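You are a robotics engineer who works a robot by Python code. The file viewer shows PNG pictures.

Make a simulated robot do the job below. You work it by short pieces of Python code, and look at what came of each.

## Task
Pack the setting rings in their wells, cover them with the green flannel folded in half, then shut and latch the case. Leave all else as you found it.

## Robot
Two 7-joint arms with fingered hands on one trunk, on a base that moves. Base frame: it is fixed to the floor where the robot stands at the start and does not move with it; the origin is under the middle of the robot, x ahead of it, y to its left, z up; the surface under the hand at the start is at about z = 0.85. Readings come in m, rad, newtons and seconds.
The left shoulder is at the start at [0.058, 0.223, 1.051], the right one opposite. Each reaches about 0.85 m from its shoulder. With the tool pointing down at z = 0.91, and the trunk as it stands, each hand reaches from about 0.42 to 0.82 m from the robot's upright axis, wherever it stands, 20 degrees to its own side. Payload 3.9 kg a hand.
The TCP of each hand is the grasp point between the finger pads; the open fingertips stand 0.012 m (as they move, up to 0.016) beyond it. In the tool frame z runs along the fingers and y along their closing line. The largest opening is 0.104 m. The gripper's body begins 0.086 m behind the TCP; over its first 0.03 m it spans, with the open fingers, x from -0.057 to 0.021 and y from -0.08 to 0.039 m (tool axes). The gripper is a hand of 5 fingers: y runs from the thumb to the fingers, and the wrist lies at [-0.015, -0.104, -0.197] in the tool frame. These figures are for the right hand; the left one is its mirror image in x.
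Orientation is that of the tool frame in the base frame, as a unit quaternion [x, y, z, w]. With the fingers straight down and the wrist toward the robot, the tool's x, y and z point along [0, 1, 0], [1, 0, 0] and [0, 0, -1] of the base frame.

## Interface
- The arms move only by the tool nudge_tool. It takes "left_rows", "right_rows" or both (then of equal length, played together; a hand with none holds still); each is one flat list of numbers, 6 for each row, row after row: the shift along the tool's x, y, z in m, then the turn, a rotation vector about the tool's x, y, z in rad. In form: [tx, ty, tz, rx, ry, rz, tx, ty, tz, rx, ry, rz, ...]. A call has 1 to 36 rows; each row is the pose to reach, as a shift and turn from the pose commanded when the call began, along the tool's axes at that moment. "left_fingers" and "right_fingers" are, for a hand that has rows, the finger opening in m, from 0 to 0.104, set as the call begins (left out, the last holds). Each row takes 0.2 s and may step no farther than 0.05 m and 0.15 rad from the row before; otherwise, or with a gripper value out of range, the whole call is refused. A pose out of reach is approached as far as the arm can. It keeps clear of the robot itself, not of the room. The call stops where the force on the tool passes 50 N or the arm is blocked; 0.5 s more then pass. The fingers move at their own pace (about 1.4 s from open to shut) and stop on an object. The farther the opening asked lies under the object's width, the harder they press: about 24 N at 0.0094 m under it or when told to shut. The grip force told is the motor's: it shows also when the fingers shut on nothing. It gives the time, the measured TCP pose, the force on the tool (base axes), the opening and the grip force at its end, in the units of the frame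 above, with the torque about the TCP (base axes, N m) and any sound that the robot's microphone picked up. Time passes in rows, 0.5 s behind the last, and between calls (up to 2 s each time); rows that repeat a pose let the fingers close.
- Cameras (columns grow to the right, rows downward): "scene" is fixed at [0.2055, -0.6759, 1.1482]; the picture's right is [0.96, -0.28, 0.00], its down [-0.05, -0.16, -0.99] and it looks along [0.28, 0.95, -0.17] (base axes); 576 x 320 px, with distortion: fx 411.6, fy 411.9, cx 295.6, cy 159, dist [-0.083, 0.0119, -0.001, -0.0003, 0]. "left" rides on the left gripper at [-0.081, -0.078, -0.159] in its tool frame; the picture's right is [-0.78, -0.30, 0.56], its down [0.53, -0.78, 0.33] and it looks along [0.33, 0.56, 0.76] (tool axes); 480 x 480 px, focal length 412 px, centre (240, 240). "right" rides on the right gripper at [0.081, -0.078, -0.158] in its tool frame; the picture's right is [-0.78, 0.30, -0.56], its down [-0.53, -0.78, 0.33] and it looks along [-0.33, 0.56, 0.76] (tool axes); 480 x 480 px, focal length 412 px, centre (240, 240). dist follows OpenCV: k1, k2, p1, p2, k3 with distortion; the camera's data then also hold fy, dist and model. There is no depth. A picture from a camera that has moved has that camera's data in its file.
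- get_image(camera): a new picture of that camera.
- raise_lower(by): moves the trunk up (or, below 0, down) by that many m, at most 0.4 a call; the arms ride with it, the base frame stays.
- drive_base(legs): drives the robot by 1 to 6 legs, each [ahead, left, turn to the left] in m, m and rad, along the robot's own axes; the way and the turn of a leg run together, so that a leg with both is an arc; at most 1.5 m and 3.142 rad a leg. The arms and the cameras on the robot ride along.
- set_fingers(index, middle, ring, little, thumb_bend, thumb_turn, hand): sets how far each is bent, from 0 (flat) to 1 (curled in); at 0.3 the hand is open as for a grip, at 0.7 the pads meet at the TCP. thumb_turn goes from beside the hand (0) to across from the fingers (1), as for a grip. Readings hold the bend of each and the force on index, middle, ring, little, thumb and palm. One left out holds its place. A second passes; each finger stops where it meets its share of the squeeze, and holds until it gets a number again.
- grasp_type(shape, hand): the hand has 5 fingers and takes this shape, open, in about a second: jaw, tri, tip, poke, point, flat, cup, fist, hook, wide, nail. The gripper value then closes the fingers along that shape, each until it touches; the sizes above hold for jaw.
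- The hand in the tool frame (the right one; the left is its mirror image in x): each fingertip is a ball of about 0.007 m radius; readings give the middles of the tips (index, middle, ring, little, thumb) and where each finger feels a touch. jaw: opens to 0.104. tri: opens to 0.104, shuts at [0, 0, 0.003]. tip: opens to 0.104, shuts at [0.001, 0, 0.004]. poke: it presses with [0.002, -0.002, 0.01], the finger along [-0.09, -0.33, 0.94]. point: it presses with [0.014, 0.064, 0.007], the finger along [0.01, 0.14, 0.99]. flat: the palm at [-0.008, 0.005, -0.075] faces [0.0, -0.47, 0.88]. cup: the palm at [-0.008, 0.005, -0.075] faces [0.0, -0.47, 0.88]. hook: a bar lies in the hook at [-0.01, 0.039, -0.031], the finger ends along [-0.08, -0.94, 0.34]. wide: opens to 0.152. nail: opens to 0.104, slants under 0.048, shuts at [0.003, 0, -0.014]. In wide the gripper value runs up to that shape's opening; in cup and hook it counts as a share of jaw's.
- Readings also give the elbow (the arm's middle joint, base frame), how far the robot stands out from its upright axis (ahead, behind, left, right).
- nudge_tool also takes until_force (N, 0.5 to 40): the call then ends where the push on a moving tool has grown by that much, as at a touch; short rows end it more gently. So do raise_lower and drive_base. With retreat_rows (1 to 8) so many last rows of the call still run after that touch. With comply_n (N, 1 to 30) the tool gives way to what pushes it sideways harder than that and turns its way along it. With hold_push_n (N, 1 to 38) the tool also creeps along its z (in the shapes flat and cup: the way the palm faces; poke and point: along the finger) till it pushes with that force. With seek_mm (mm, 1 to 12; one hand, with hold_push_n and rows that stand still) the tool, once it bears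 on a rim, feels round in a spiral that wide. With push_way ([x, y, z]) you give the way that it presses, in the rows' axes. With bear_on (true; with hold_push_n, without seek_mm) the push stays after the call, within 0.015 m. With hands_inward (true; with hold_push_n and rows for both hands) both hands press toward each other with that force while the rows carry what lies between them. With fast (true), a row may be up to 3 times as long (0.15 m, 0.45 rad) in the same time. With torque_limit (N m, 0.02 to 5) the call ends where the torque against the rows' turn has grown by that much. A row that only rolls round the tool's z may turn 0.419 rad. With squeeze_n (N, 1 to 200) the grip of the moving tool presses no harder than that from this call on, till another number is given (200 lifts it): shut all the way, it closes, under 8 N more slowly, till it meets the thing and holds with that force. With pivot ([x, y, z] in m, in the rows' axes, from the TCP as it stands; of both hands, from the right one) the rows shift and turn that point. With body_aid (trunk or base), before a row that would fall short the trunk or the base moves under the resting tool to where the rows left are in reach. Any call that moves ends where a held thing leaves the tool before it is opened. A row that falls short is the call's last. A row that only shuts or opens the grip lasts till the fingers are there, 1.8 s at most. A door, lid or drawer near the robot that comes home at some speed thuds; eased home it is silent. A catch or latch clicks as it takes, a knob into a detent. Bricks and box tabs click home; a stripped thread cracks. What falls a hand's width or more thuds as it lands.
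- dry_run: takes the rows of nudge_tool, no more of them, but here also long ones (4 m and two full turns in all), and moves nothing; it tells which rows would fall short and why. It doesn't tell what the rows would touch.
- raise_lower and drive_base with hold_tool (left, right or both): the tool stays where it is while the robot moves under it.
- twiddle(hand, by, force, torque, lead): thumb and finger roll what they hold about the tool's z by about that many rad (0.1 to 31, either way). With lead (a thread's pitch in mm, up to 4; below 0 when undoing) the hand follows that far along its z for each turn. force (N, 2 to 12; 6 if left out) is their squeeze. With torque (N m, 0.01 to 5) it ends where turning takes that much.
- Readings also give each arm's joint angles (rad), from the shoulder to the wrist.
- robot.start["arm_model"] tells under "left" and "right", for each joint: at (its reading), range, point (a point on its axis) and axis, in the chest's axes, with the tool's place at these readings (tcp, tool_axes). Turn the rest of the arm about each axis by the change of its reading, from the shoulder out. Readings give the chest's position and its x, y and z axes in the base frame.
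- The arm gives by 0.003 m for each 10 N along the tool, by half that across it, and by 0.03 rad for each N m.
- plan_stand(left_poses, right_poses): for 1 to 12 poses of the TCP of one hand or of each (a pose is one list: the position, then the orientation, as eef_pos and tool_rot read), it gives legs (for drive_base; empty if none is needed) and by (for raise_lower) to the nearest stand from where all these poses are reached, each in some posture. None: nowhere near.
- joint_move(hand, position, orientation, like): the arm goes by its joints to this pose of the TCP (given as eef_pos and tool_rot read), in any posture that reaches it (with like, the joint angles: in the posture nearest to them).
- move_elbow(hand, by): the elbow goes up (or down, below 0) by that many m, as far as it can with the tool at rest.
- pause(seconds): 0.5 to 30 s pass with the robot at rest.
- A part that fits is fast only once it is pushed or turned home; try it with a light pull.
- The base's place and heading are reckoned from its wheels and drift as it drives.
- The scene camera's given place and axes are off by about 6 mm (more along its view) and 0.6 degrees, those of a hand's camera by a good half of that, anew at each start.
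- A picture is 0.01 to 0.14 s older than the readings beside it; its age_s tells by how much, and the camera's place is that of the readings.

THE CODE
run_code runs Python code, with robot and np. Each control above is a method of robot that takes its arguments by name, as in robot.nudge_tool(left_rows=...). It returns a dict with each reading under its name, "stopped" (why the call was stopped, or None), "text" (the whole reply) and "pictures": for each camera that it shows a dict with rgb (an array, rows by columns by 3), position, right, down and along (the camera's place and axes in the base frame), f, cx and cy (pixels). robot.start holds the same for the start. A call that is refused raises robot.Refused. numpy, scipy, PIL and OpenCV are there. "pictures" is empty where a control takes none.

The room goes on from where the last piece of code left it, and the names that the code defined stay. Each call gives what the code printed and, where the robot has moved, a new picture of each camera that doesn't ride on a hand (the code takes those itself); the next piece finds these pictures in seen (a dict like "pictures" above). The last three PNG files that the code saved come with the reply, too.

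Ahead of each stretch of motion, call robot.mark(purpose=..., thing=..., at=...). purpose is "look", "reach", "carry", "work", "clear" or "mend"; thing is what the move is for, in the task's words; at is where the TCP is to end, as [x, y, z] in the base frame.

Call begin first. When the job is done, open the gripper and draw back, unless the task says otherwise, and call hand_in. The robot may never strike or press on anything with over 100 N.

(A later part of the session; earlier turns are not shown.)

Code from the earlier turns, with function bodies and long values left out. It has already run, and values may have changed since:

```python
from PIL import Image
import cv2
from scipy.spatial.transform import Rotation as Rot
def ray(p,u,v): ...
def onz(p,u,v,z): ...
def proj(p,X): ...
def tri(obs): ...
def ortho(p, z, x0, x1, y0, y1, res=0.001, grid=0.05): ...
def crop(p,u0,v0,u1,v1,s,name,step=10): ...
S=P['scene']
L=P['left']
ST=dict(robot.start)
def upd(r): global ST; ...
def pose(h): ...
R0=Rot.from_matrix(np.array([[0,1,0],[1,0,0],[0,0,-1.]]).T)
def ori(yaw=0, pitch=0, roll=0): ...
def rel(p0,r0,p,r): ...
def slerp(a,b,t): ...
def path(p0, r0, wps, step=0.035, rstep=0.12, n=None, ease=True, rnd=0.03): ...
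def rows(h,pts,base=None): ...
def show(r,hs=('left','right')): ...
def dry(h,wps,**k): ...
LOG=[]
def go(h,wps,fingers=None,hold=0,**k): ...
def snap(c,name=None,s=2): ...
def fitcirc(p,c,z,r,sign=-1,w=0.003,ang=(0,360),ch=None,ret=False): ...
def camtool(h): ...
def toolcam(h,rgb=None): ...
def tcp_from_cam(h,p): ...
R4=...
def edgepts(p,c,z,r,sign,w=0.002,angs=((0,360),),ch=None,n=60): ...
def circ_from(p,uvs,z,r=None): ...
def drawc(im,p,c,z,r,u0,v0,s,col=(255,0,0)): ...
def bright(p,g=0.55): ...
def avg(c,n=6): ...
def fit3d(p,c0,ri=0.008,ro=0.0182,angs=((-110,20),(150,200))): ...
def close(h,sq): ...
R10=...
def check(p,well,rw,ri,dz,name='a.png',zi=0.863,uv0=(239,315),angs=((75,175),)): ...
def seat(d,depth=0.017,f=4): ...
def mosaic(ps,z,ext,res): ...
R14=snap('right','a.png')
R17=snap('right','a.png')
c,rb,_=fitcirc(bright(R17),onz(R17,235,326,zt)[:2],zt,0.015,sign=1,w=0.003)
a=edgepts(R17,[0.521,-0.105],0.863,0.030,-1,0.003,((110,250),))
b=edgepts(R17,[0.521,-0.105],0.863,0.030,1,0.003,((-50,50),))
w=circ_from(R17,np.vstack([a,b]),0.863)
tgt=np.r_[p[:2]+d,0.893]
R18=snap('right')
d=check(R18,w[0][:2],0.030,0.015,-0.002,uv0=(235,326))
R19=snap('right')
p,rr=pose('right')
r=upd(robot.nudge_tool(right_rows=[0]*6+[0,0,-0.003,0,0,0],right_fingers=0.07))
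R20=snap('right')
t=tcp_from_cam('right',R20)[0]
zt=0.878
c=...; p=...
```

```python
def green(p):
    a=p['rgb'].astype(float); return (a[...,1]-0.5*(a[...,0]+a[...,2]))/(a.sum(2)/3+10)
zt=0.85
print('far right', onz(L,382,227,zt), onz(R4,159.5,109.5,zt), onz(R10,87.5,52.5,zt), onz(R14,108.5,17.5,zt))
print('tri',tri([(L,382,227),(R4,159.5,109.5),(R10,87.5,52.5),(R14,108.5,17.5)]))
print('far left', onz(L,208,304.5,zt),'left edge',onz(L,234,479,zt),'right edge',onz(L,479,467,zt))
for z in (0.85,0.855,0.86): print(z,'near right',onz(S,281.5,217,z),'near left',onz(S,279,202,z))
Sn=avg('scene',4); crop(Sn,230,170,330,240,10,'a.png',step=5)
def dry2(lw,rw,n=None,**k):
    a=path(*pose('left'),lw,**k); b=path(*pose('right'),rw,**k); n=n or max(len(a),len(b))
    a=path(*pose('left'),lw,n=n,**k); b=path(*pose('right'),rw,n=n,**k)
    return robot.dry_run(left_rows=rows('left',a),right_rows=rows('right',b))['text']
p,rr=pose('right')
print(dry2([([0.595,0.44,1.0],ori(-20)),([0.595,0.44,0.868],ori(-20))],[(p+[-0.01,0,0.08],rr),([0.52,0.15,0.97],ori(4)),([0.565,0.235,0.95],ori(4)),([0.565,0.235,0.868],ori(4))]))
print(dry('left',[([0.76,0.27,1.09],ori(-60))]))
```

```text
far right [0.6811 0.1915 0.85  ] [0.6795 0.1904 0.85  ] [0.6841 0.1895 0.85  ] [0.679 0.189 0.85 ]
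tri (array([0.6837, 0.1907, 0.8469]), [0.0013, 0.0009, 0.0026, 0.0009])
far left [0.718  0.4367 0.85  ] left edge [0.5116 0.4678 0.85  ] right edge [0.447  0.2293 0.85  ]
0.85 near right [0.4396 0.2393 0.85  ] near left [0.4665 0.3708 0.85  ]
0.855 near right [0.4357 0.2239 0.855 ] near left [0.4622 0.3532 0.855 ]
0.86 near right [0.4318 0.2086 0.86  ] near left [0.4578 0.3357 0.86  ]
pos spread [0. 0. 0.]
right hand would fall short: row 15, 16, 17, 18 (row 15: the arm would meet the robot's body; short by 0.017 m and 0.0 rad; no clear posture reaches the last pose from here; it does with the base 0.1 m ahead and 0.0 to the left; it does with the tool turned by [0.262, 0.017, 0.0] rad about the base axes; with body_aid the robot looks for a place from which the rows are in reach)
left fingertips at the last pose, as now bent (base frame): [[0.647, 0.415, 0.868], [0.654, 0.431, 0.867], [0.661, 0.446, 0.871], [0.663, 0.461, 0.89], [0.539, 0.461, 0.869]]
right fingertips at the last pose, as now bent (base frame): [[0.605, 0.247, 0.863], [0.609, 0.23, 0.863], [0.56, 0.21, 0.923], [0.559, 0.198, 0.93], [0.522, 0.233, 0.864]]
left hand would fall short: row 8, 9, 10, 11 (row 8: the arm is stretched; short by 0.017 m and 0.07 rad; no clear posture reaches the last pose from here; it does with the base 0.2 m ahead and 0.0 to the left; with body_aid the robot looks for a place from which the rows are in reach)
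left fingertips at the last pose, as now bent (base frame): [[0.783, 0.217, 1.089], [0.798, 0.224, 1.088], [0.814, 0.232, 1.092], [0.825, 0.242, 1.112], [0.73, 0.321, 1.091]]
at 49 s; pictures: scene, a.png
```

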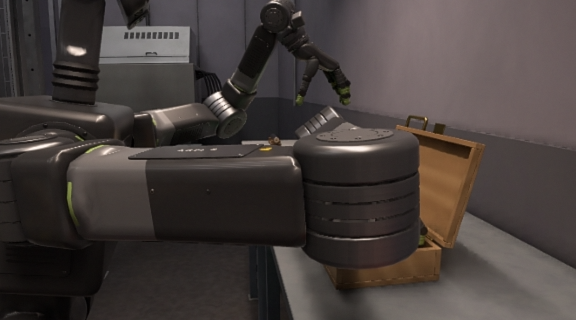

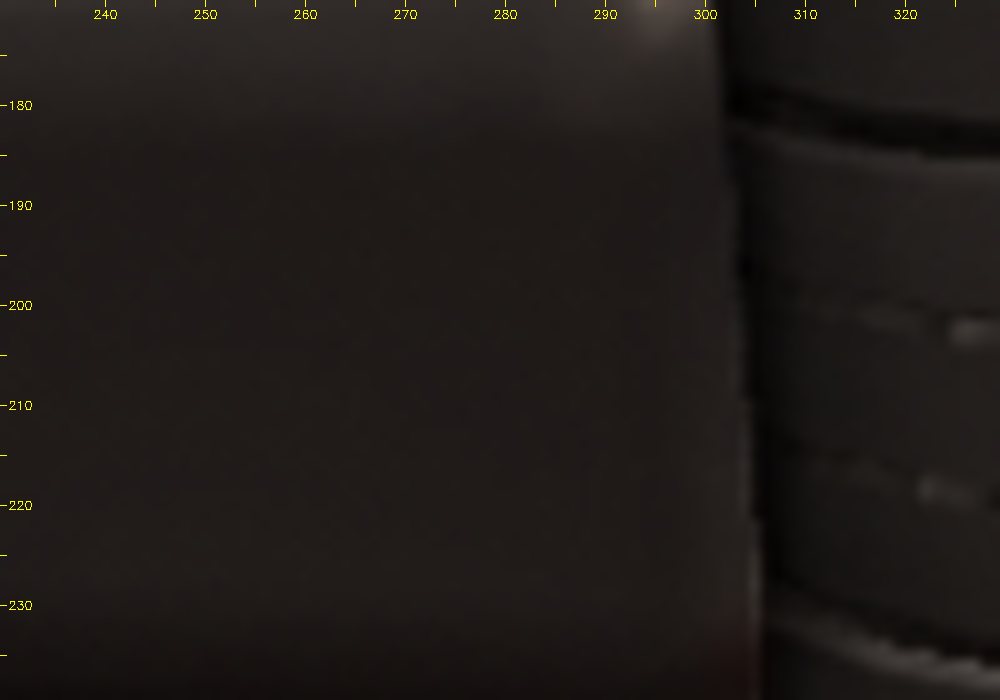

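```python
robot.mark(purpose='reach',thing='green flannel',at=[0.565,0.235,0.868])
p,rr=pose('right')
r=go('right',[(p+[-0.012,0,0.07],rr),([0.445,-0.055,0.985],ori(0))],step=0.035)
assert r['stopped'] is None
R21=avg('right',3); LOG.append(('right',R21))
Image.fromarray(R21['rgb']).resize((960,960),Image.LANCZOS).save('a.png')
print(proj(R21,[0.43,0.0,0.89]))
crop(bright(R21,0.75),0,200,200,440,5,'b.png');
```

```text
t 50.3 stopped: None
right pos [0.4465, -0.0533, 0.9852] yaw/roll/pitch [ 0.2 -0.   0.2] F [-0.5, 0.0, 0.5] w 0.0709 grip 0.1 ff [0.1, 0.0, 0.0, 0.0, 0.1, 0.1]
pos spread [0. 0. 0.]
[[ 61.9002 329.4567]]
at 50 s; pictures: scene, a.png, b.png
```

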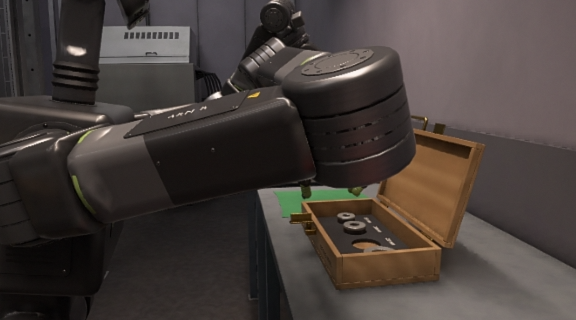

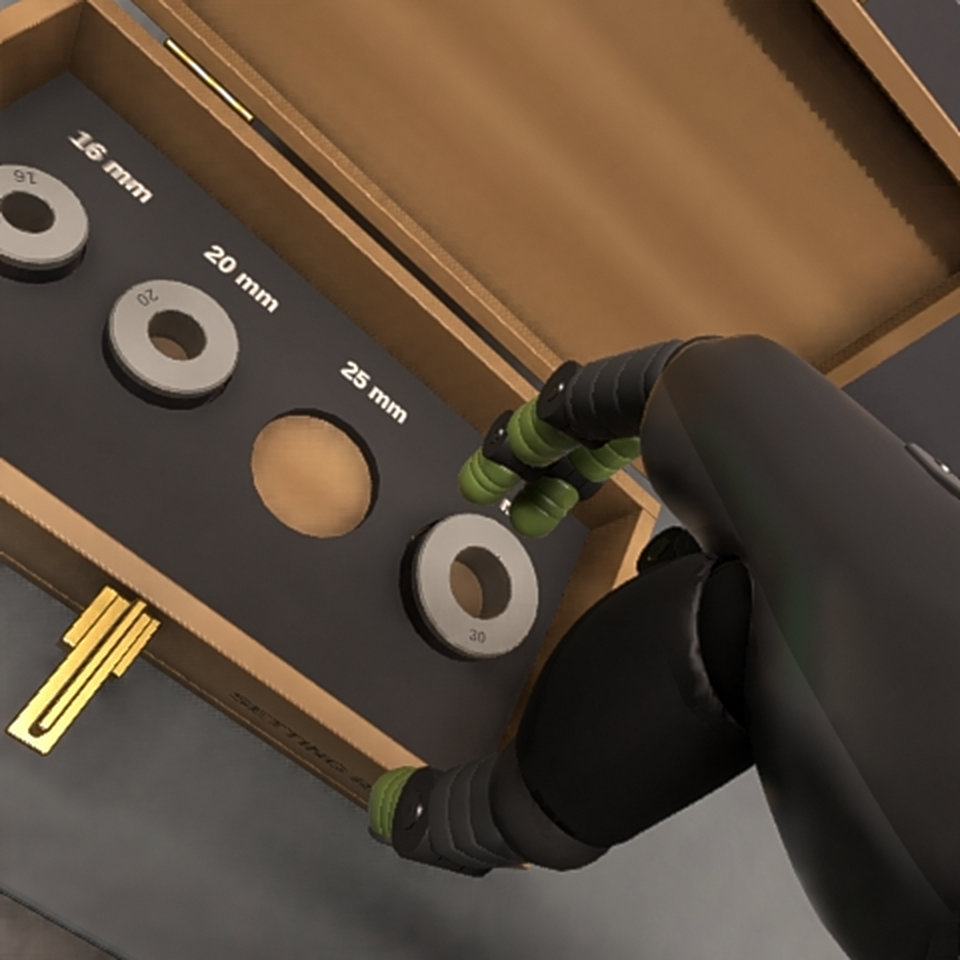

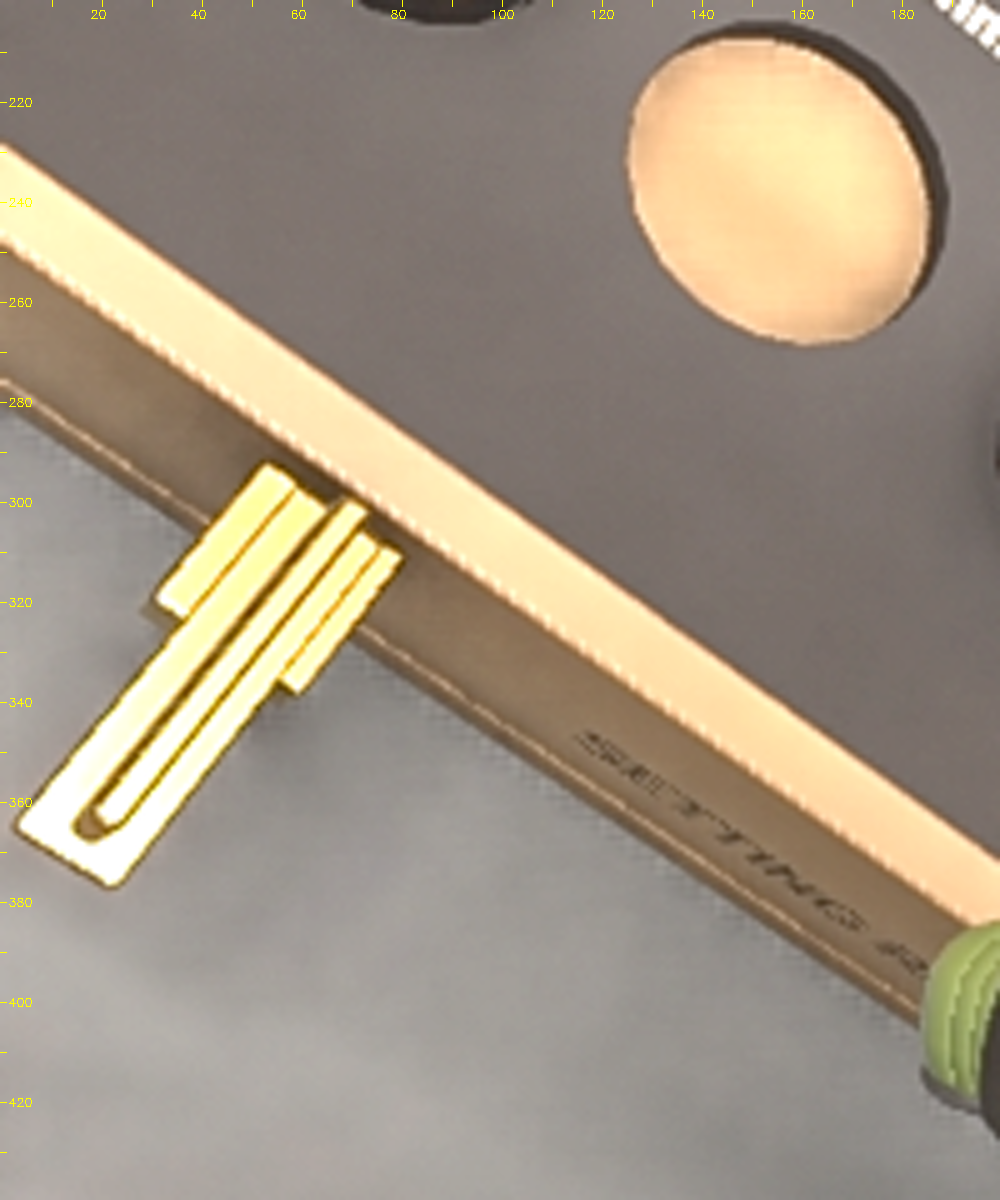

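```python
S21=avg('scene',6); crop(bright(S21,0.75),270,185,340,250,14,'c.png',step=5)
r=upd(robot.drive_base(legs=[[0.022,0.18,0.0]])); show(r); print(r['robot x, y, heading'],r['stands out'])
R22=avg('right',3); L22=avg('left',3); S22=avg('scene',6)
Image.fromarray(R22['rgb']).resize((960,960),Image.LANCZOS).save('a.png')
Image.fromarray(L22['rgb']).resize((960,960),Image.LANCZOS).save('b.png')
```

```text
pos spread [0. 0. 0.]
t 52.4 stopped: None
left pos [0.5615, 0.4328, 1.1237] yaw/roll/pitch [ 0.  -0.1 -0.2] F [0.1, 0.3, 0.1] w 0.1037 grip 0.0 ff [0.1, 0.0, 0.1, 0.0, 0.0, 0.1]
right pos [0.4686, 0.1288, 0.984] yaw/roll/pitch [ 0.2  0.  -0. ] F [0.5, -1.1, -0.6] w 0.0709 grip 0.1 ff [0.0, 0.0, 0.0, 0.0, 0.0, 0.0]
[0.0218, 0.182, -0.002] [0.618, 0.422, 0.499, 0.432]
pos spread [0. 0. 0.]
pos spread [0. 0. 0.]
pos spread [0. 0. 0.]
at 52 s; pictures: scene, c.png, a.png, b.png
```

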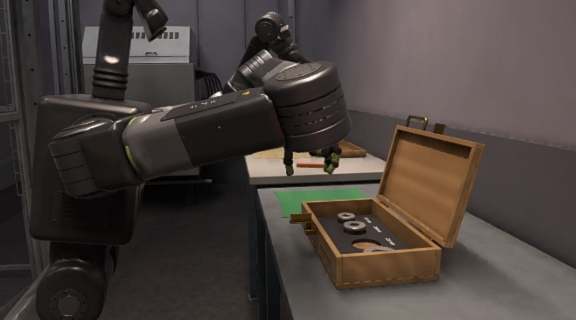

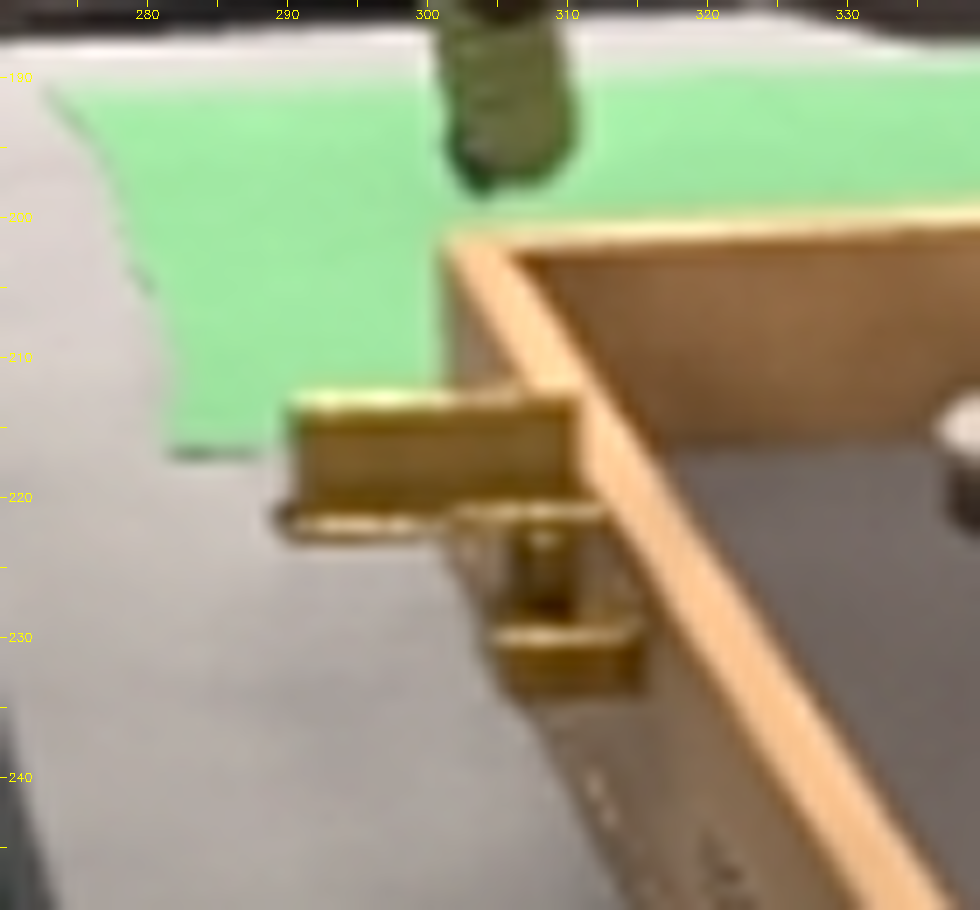

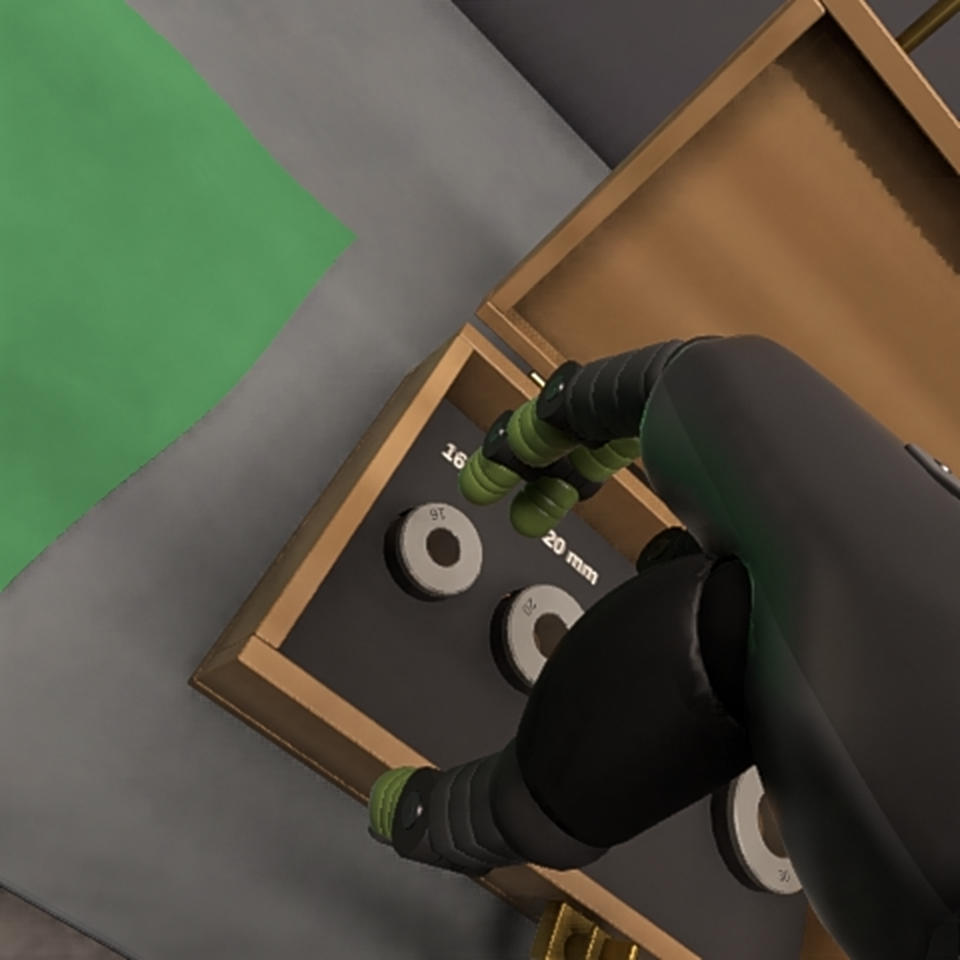

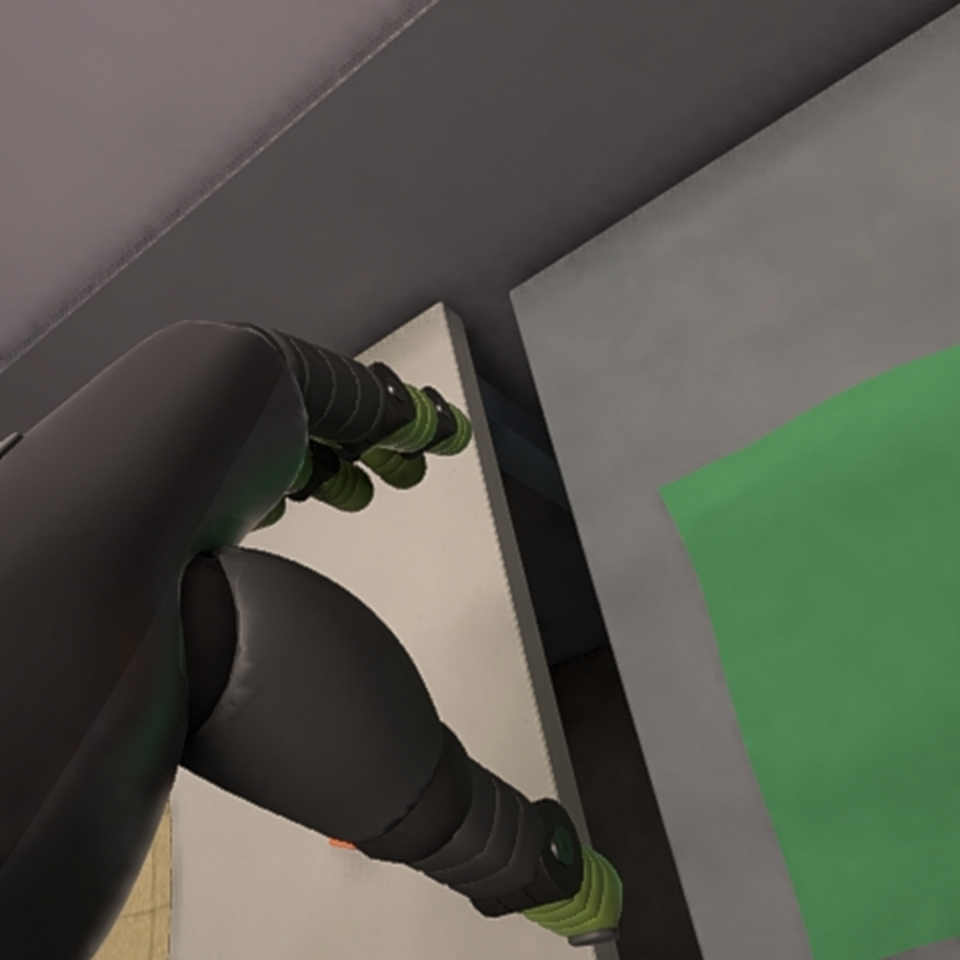

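```python
for nm,p,uv in [('R21',R21,(14,106)),('R22',R22,(222,273.5))]:
    print(nm,'r16',fitcirc(p,onz(p,*uv,0.879)[:2],0.879,0.008,sign=1,w=0.002)[:2])
print('far right',onz(R22,178,119,0.848),'far left',onz(L22,330,245,0.848),onz(L,208,304.5,0.848),tri([(L22,330,245),(L,208,304.5)]))
print('near edge',onz(L22,479,469,0.85),onz(L22,442,479,0.85),'left edge',onz(L22,407,479,0.85))
print('right edge',onz(R22,0,296,0.848),onz(R22,115,197,0.848))
# scene camera: shift it so that it agrees with the hand camera at the case corners
print('scene FL',onz(S22,301.5,201.5,0.906),'R22 FL',onz(R22,119.5,328.5,0.899), 'scene far left',onz(S22,357.5,188.7,0.855))
for z in(0.853,0.856,0.859): print(z,onz(S22,281.5,216.7,z),onz(S22,273,191,z))
ext=(0.38,0.78,0.08,0.56)
a=ortho(R22,0.848,*ext,res=0.0005,grid=0); b=ortho(L22,0.85,*ext,res=0.0005,grid=0); c=ortho(L,0.85,*ext,res=0.0005,grid=0.05)
Image.fromarray(np.maximum(np.maximum(a,b),c)).save('a.png')
Image.fromarray(ortho(S22,0.856,*ext,res=0.0005)).save('b.png')
```

```text
R21 r16 (array([0.5459, 0.1007]), np.float64(0.007886686856635253))
R22 r16 (array([0.5447, 0.0997]), np.float64(0.007938527693727295))
far right [0.6801 0.1872 0.848 ] far left [0.7194 0.4345 0.848 ] [0.7191 0.438  0.848 ] (array([0.7146, 0.4329, 0.8563]), [0.0003, 0.0003])
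near edge [0.4677 0.4123 0.85  ] [0.4698 0.4435 0.85  ] left edge [0.4784 0.4714 0.85  ]
right edge [0.4612 0.2219 0.848 ] [0.5688 0.1964 0.848 ]
scene FL [0.4662 0.1642 0.906 ] R22 FL [0.4631 0.1559 0.899 ] scene far left [0.7261 0.431  0.855 ]
0.853 [0.4378 0.2324 0.853 ] [0.4766 0.4836 0.853 ]
0.856 [0.4355 0.2231 0.856 ] [0.4738 0.4719 0.856 ]
0.859 [0.4331 0.2139 0.859 ] [0.4711 0.4601 0.859 ]
at 52 s; pictures: a.png, b.png
```

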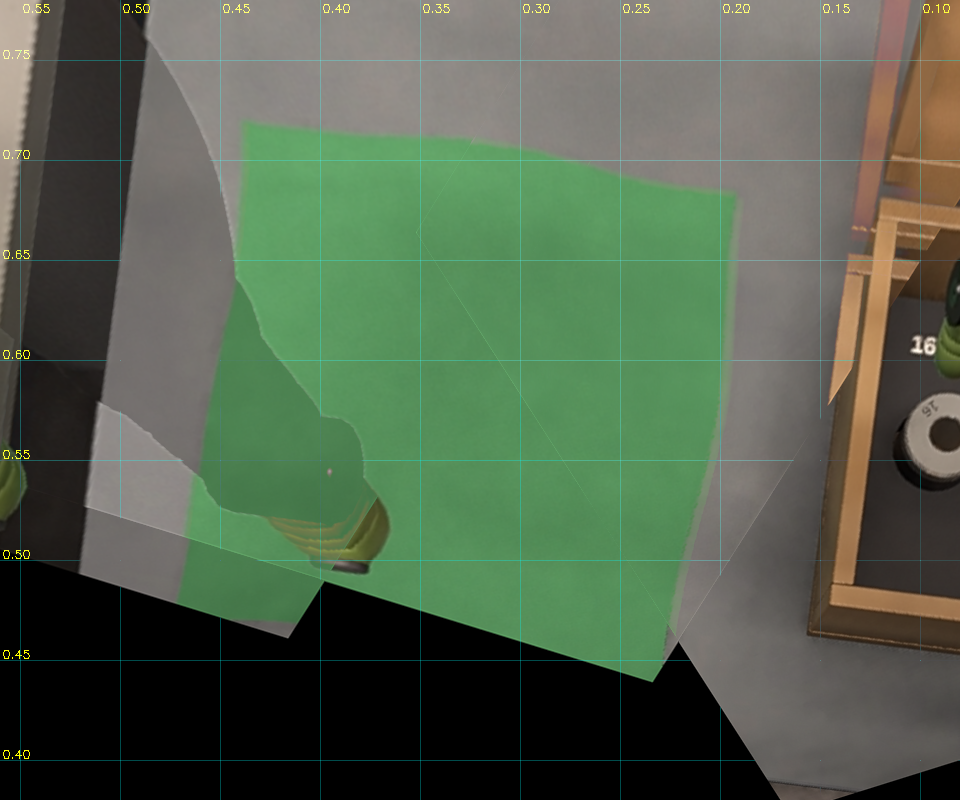

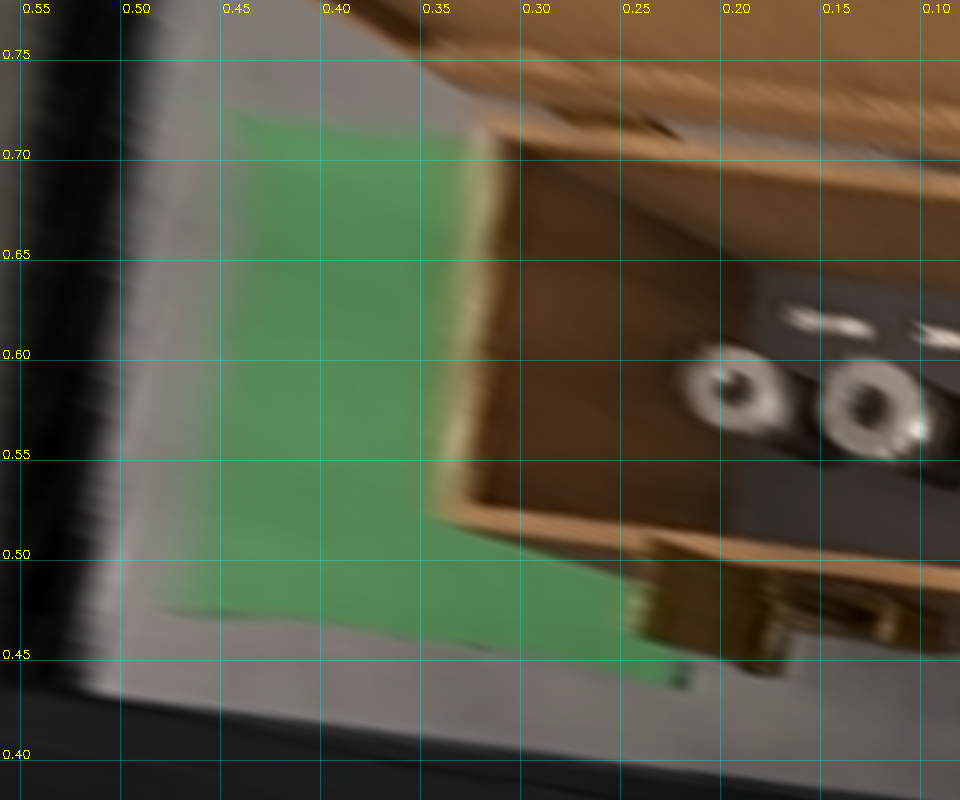

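```python
def ori2(frame,toe,pitch=0):
    return Rot.from_euler('z',frame,degrees=True)*Rot.from_euler('y',-pitch,degrees=True)*Rot.from_euler('z',toe,degrees=True)*R0
CY=-7.0; C=np.array([0.524,-0.007,0]); U=np.array([np.cos(np.radians(CY)),np.sin(np.radians(CY)),0]); V=np.array([-U[1],U[0],0])
def cs(u,v,z): return C+u*U+v*V+[0,0,z]
PR=np.array([0.557,0.226,0]); PL=np.array([0.589,0.430,0]); half=np.linalg.norm(PL-PR)/2; print(half)
Z=lambda z:np.array([0,0,z])
def both(seq,base=None):
    pl,rl=pose('left');pr,rr=pose('right')
    lr=[x for s in seq for x in rel(pl,rl,*s[0])]; rw=[x for s in seq for x in rel(pr,rr,*s[1])]
    return [float(x) for x in lr],[float(x) for x in rw]
T=12
def pair(u,z,pitch,v=0): return ((cs(u,v+half,z),ori2(CY,-T,pitch)),(cs(u,v-half,z),ori2(CY,T,pitch)))
seq=[((PL+Z(0.95),ori2(-8.7,-T)),(PR+Z(0.95),ori2(-8.7,T))),((PL+Z(0.866),ori2(-8.7,-T)),(PR+Z(0.866),ori2(-8.7,T))),
     ((PL+Z(1.03),ori2(-8.7,-T,10)),(PR+Z(1.03),ori2(-8.7,T,10))),pair(0.02,1.035,20,0.15),pair(0.03,1.035,20),pair(0.07,0.99,20),pair(0.02,0.94,20),pair(-0.038,0.90,20)]
lr,rw=both(seq); print(robot.dry_run(left_rows=lr,right_rows=rw)['text'])
```

```text
0.10324727599312244
every row is in reach
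left fingertips at the last pose, as now bent (base frame): [[0.55, 0.074, 0.916], [0.557, 0.09, 0.917], [0.561, 0.106, 0.922], [0.557, 0.122, 0.94], [0.448, 0.117, 0.878]]
right fingertips at the last pose, as now bent (base frame): [[0.513, -0.093, 0.909], [0.515, -0.11, 0.911], [0.45, -0.129, 0.951], [0.447, -0.141, 0.958], [0.434, -0.11, 0.883]]
at 52 s; pictures: scene
```

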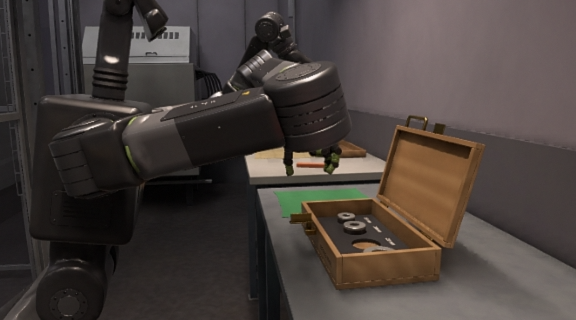

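```python
def go2(lw,rw,fingers=None,hold=0,**k):
    pk={x:k.pop(x) for x in ['step','rstep','n','ease','rnd'] if x in k}
    n=pk.pop('n',None) or max(len(path(*pose('left'),lw,**pk)),len(path(*pose('right'),rw,**pk)))
    a=path(*pose('left'),lw,n=n,**pk); b=path(*pose('right'),rw,n=n,**pk); a+=[a[-1]]*hold; b+=[b[-1]]*hold
    kw=dict(left_rows=rows('left',a),right_rows=rows('right',b))
    if fingers is not None: kw.update(left_fingers=fingers,right_fingers=fingers)
    r=upd(robot.nudge_tool(**kw,**k)); show(r); return r
robot.mark(purpose='reach',thing='green flannel',at=[0.557,0.226,0.866])
r=upd(robot.grasp_type(shape='tri',hand='left'))
r=go2([(PL+Z(0.895),ori2(-8.7,-T))],[(PR+[-0.015,0.003,0.965],ori2(-8.7,T)),(PR+Z(0.895),ori2(-8.7,T))],fingers=0.042,step=0.035)
R23=snap('right','a.png'); L23=snap('left','b.png'); print(r['left_fingertips'],r['right_fingertips'])
```

```text
t 56.2 stopped: None
left pos [0.5872, 0.4307, 0.8952] yaw/roll/pitch [-20.8   0.1  -0.1] F [0.5, -0.7, 0.4] w 0.0422 grip 0.0 ff [0.0, 0.0, 0.0, 0.1, 0.1, 0.0]
right pos [0.5579, 0.2256, 0.8939] yaw/roll/pitch [ 3.3 -0.2 -0.3] F [-0.3, -0.5, 0.1] w 0.0418 grip 0.1 ff [0.0, 0.0, 0.1, 0.1, 0.1, 0.1]
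[[-0.0097, 0.0278, 0.0047], [0.009, 0.0285, 0.0036], [0.0249, -0.0071, -0.0551], [0.0363, -0.0076, -0.0617], [-0.0004, -0.0297, 0.0028]] [[0.0089, 0.0277, 0.0046], [-0.0087, 0.028, 0.0031], [-0.0253, -0.0067, -0.0545], [-0.036, -0.0091, -0.0622], [-0.0004, -0.0292, 0.0031]]
at 56 s; pictures: scene, a.png, b.png
```

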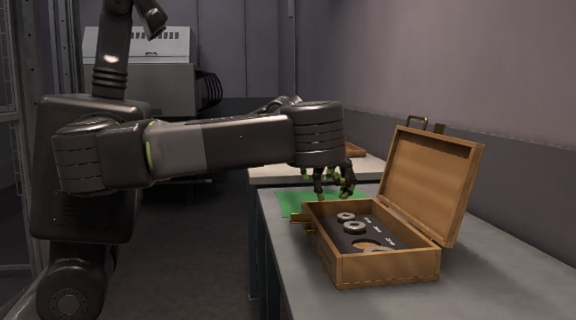

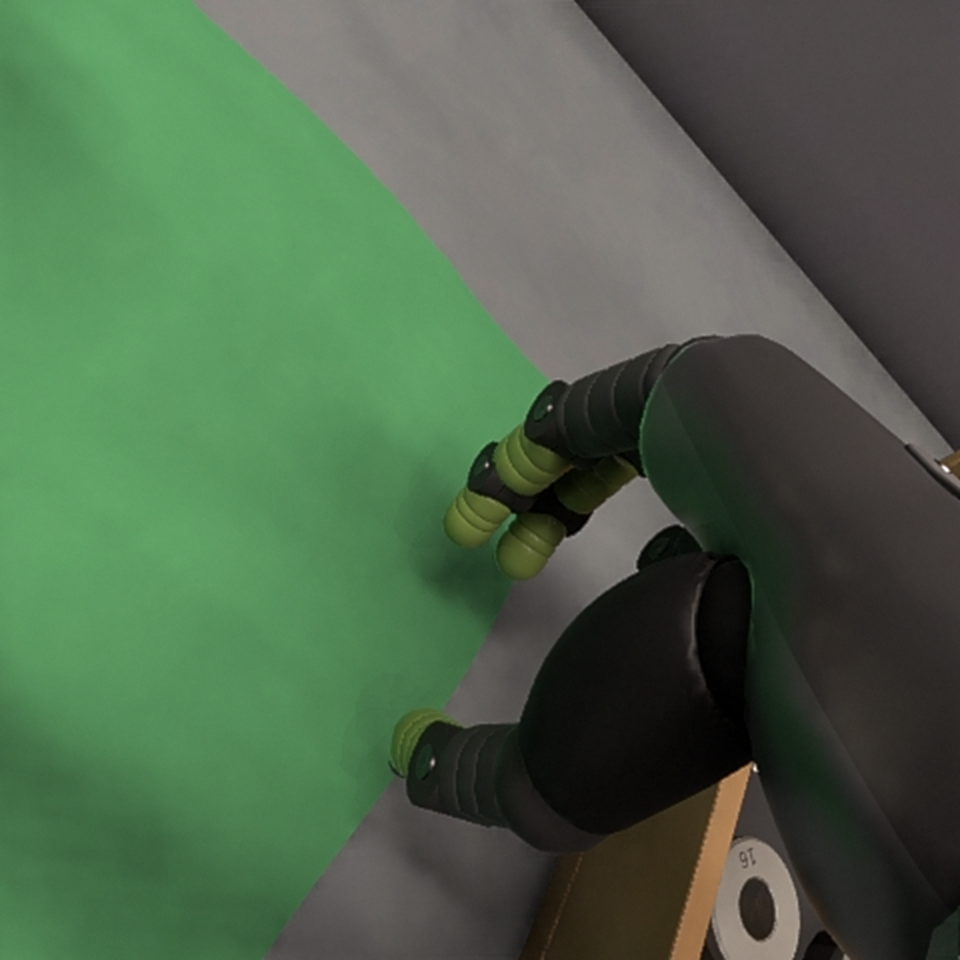

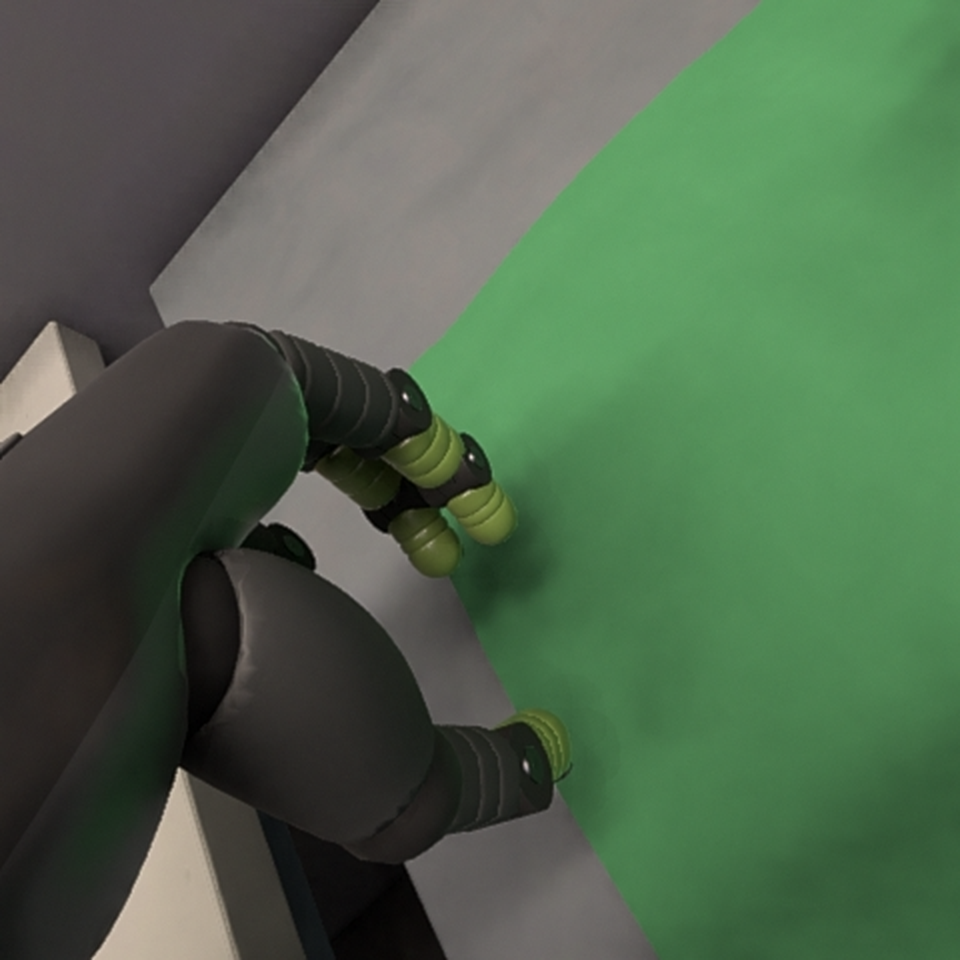

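```python
ims=[]
for h,p,zc in [('left',L23,0.852),('right',R23,0.849)]:
    t,tr=tcp_from_cam(h,p); print(h,t)
    ext=(0.46,0.74,t[1]-0.08,t[1]+0.08); im=ortho(p,zc,*ext,res=0.0004,grid=0.02)
    for f in np.array(ST[h+'_fingertips'])[[0,1,4]]:
        X=t+tr.apply(f); cv2.circle(im,(int((ext[3]-X[1])/0.0004),int((ext[1]-X[0])/0.0004)),17,(255,0,0),1)
    ims.append(im[:,:400])
Image.fromarray(np.hstack(ims)).save('a.png')
TC=toolcam('left',L23['rgb'])
im=cv2.resize(L23['rgb'][200:440,140:350],None,fx=4,fy=4,interpolation=cv2.INTER_CUBIC)
for t in np.array(ST['left_fingertips'])[[0,1,4]]:
    uv=proj(TC,t)[0]; d=(t-TC['position'])@TC['along']
    cv2.circle(im,(int((uv[0]-140+.5)*4),int((uv[1]-200+.5)*4)),int(0.007/d*411.7*4),(255,0,0),1)
Image.fromarray(im).save('b.png')
```

```text
left [0.5866 0.4292 0.8959]
right [0.5596 0.2243 0.8942]
at 56 s; pictures: a.png, b.png
```

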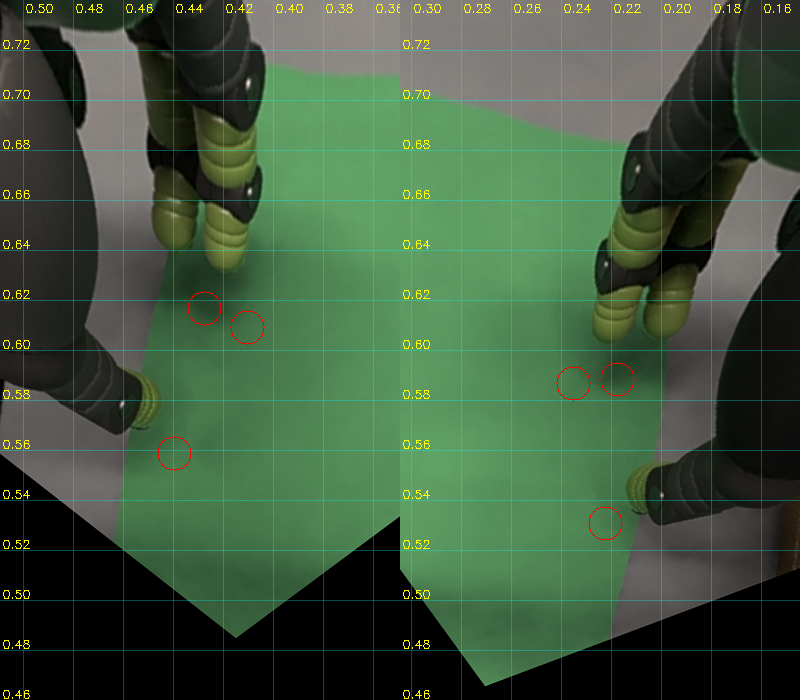

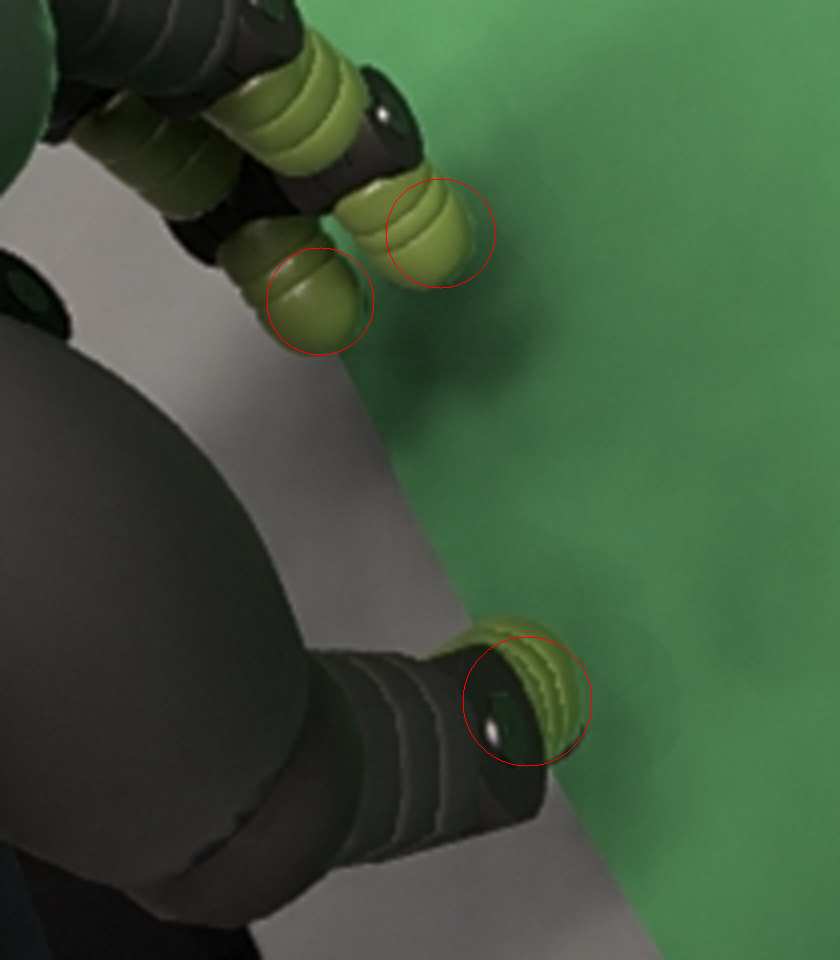

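```python
pl,rl=pose('left');pr,rr=pose('right')
r=go2([([pl[0]+0.003,pl[1],0.871],rl)],[([pr[0]-0.001,pr[1],0.871],rr)],step=0.015)
assert r['stopped'] is None
robot.mark(purpose='work',thing='green flannel',at=[0.557,0.226,0.866])
r=upd(robot.nudge_tool(left_rows=[0]*24,right_rows=[0]*24,hold_push_n=3)); show(r); print(r['left_mean force'],r['right_mean force'])
```

```text
t 57.4 stopped: None
left pos [0.5912, 0.4303, 0.8727] yaw/roll/pitch [-20.8  -0.1  -0.1] F [-0.2, -0.2, 0.0] w 0.0422 grip 0.1 ff [0.0, 0.0, 0.0, 0.1, 0.0, 0.0]
right pos [0.5566, 0.227, 0.8688] yaw/roll/pitch [ 3.3 -0.2 -0.3] F [-0.8, 0.7, 0.2] w 0.0418 grip 0.1 ff [0.0, 0.0, 0.0, 0.1, 0.0, 0.0]
t 58.7 stopped: None
left pos [0.5898, 0.431, 0.8675] yaw/roll/pitch [-20.8  -0.1  -0.1] F [0.1, -0.4, 0.2] w 0.0422 grip 0.1 ff [0.0, 0.0, 0.1, 0.0, 0.0, 0.1]
right pos [0.5577, 0.2278, 0.8633] yaw/roll/pitch [ 3.3 -0.2 -0.3] F [-0.2, 0.7, -0.1] w 0.0418 grip 0.0 ff [0.0, 0.0, 0.0, 0.0, 0.1, 0.0]
[-0.06, 0.19, -0.47] [0.12, -0.24, 0.12]
at 59 s; pictures: scene
```

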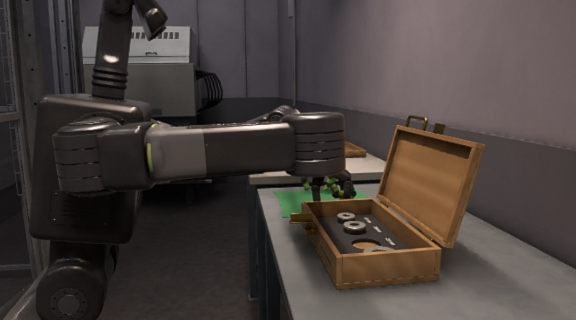

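```python
def zr(dl,dr,n):
    return dict(left_rows=[x for i in range(n) for x in [0,0,dl,0,0,0]],right_rows=[x for i in range(n) for x in [0,0,dr,0,0,0]])
r=upd(robot.nudge_tool(**zr(0.004,0.0,7),hold_push_n=3)); show(r); print(r.get('left_mean force'),r.get('right_mean force'))
```

```text
t 60.2 stopped: None
left pos [0.591, 0.4316, 0.8622] yaw/roll/pitch [-20.8  -0.1   0.1] F [0.7, -0.1, 3.5] w 0.0425 grip 0.2 ff [0.1, 0.1, 0.0, 0.0, 0.1, 0.0]
right pos [0.5568, 0.2264, 0.8632] yaw/roll/pitch [ 3.3 -0.2 -0.3] F [0.4, -0.1, 3.8] w 0.0434 grip 0.0 ff [0.0, 0.0, 0.0, 0.0, 0.1, 0.0]
[0.36, -0.13, 3.24] [-0.05, -0.18, 2.8]
at 60 s; pictures: scene
```

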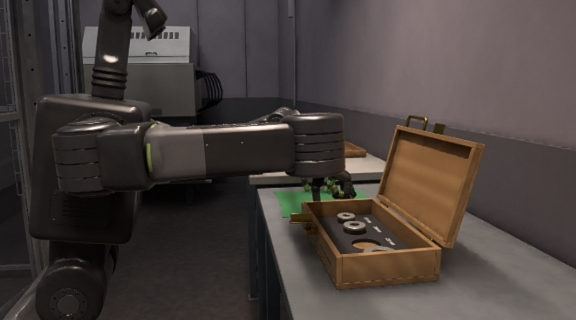

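```python
r=upd(robot.nudge_tool(**zr(0,0,6),left_fingers=0.0,right_fingers=0.0,hold_push_n=3,squeeze_n=20)); show(r); print(r['left_fingertips'],r['right_fingertips'])
R24=snap('right','a.png'); L24=snap('left','b.png')
```

```text
t 62.0 stopped: None
left pos [0.5905, 0.432, 0.8623] yaw/roll/pitch [-20.7  -0.   -0.2] F [1.2, 0.5, 1.5] w 0.0203 grip 0.0 ff [0.1, 0.0, 0.0, 0.0, 0.0, 0.0]
right pos [0.556, 0.2271, 0.8628] yaw/roll/pitch [ 3.3 -0.2 -0.2] F [-2.5, -0.3, 4.4] w 0.0179 grip 3.2 ff [0.0, 0.0, 0.0, 0.0, 0.1, 0.0]
[[-0.0078, 0.0231, 0.004], [0.0097, 0.0083, 0.0034], [0.0249, -0.0071, -0.0551], [0.0363, -0.0076, -0.0617], [0.0007, -0.019, 0.0031]] [[0.009, 0.0235, 0.0038], [-0.0081, 0.0138, 0.0028], [-0.0253, -0.0067, -0.0545], [-0.036, -0.0091, -0.0622], [-0.0003, -0.0153, 0.0046]]
at 62 s; pictures: scene, a.png, b.png
```

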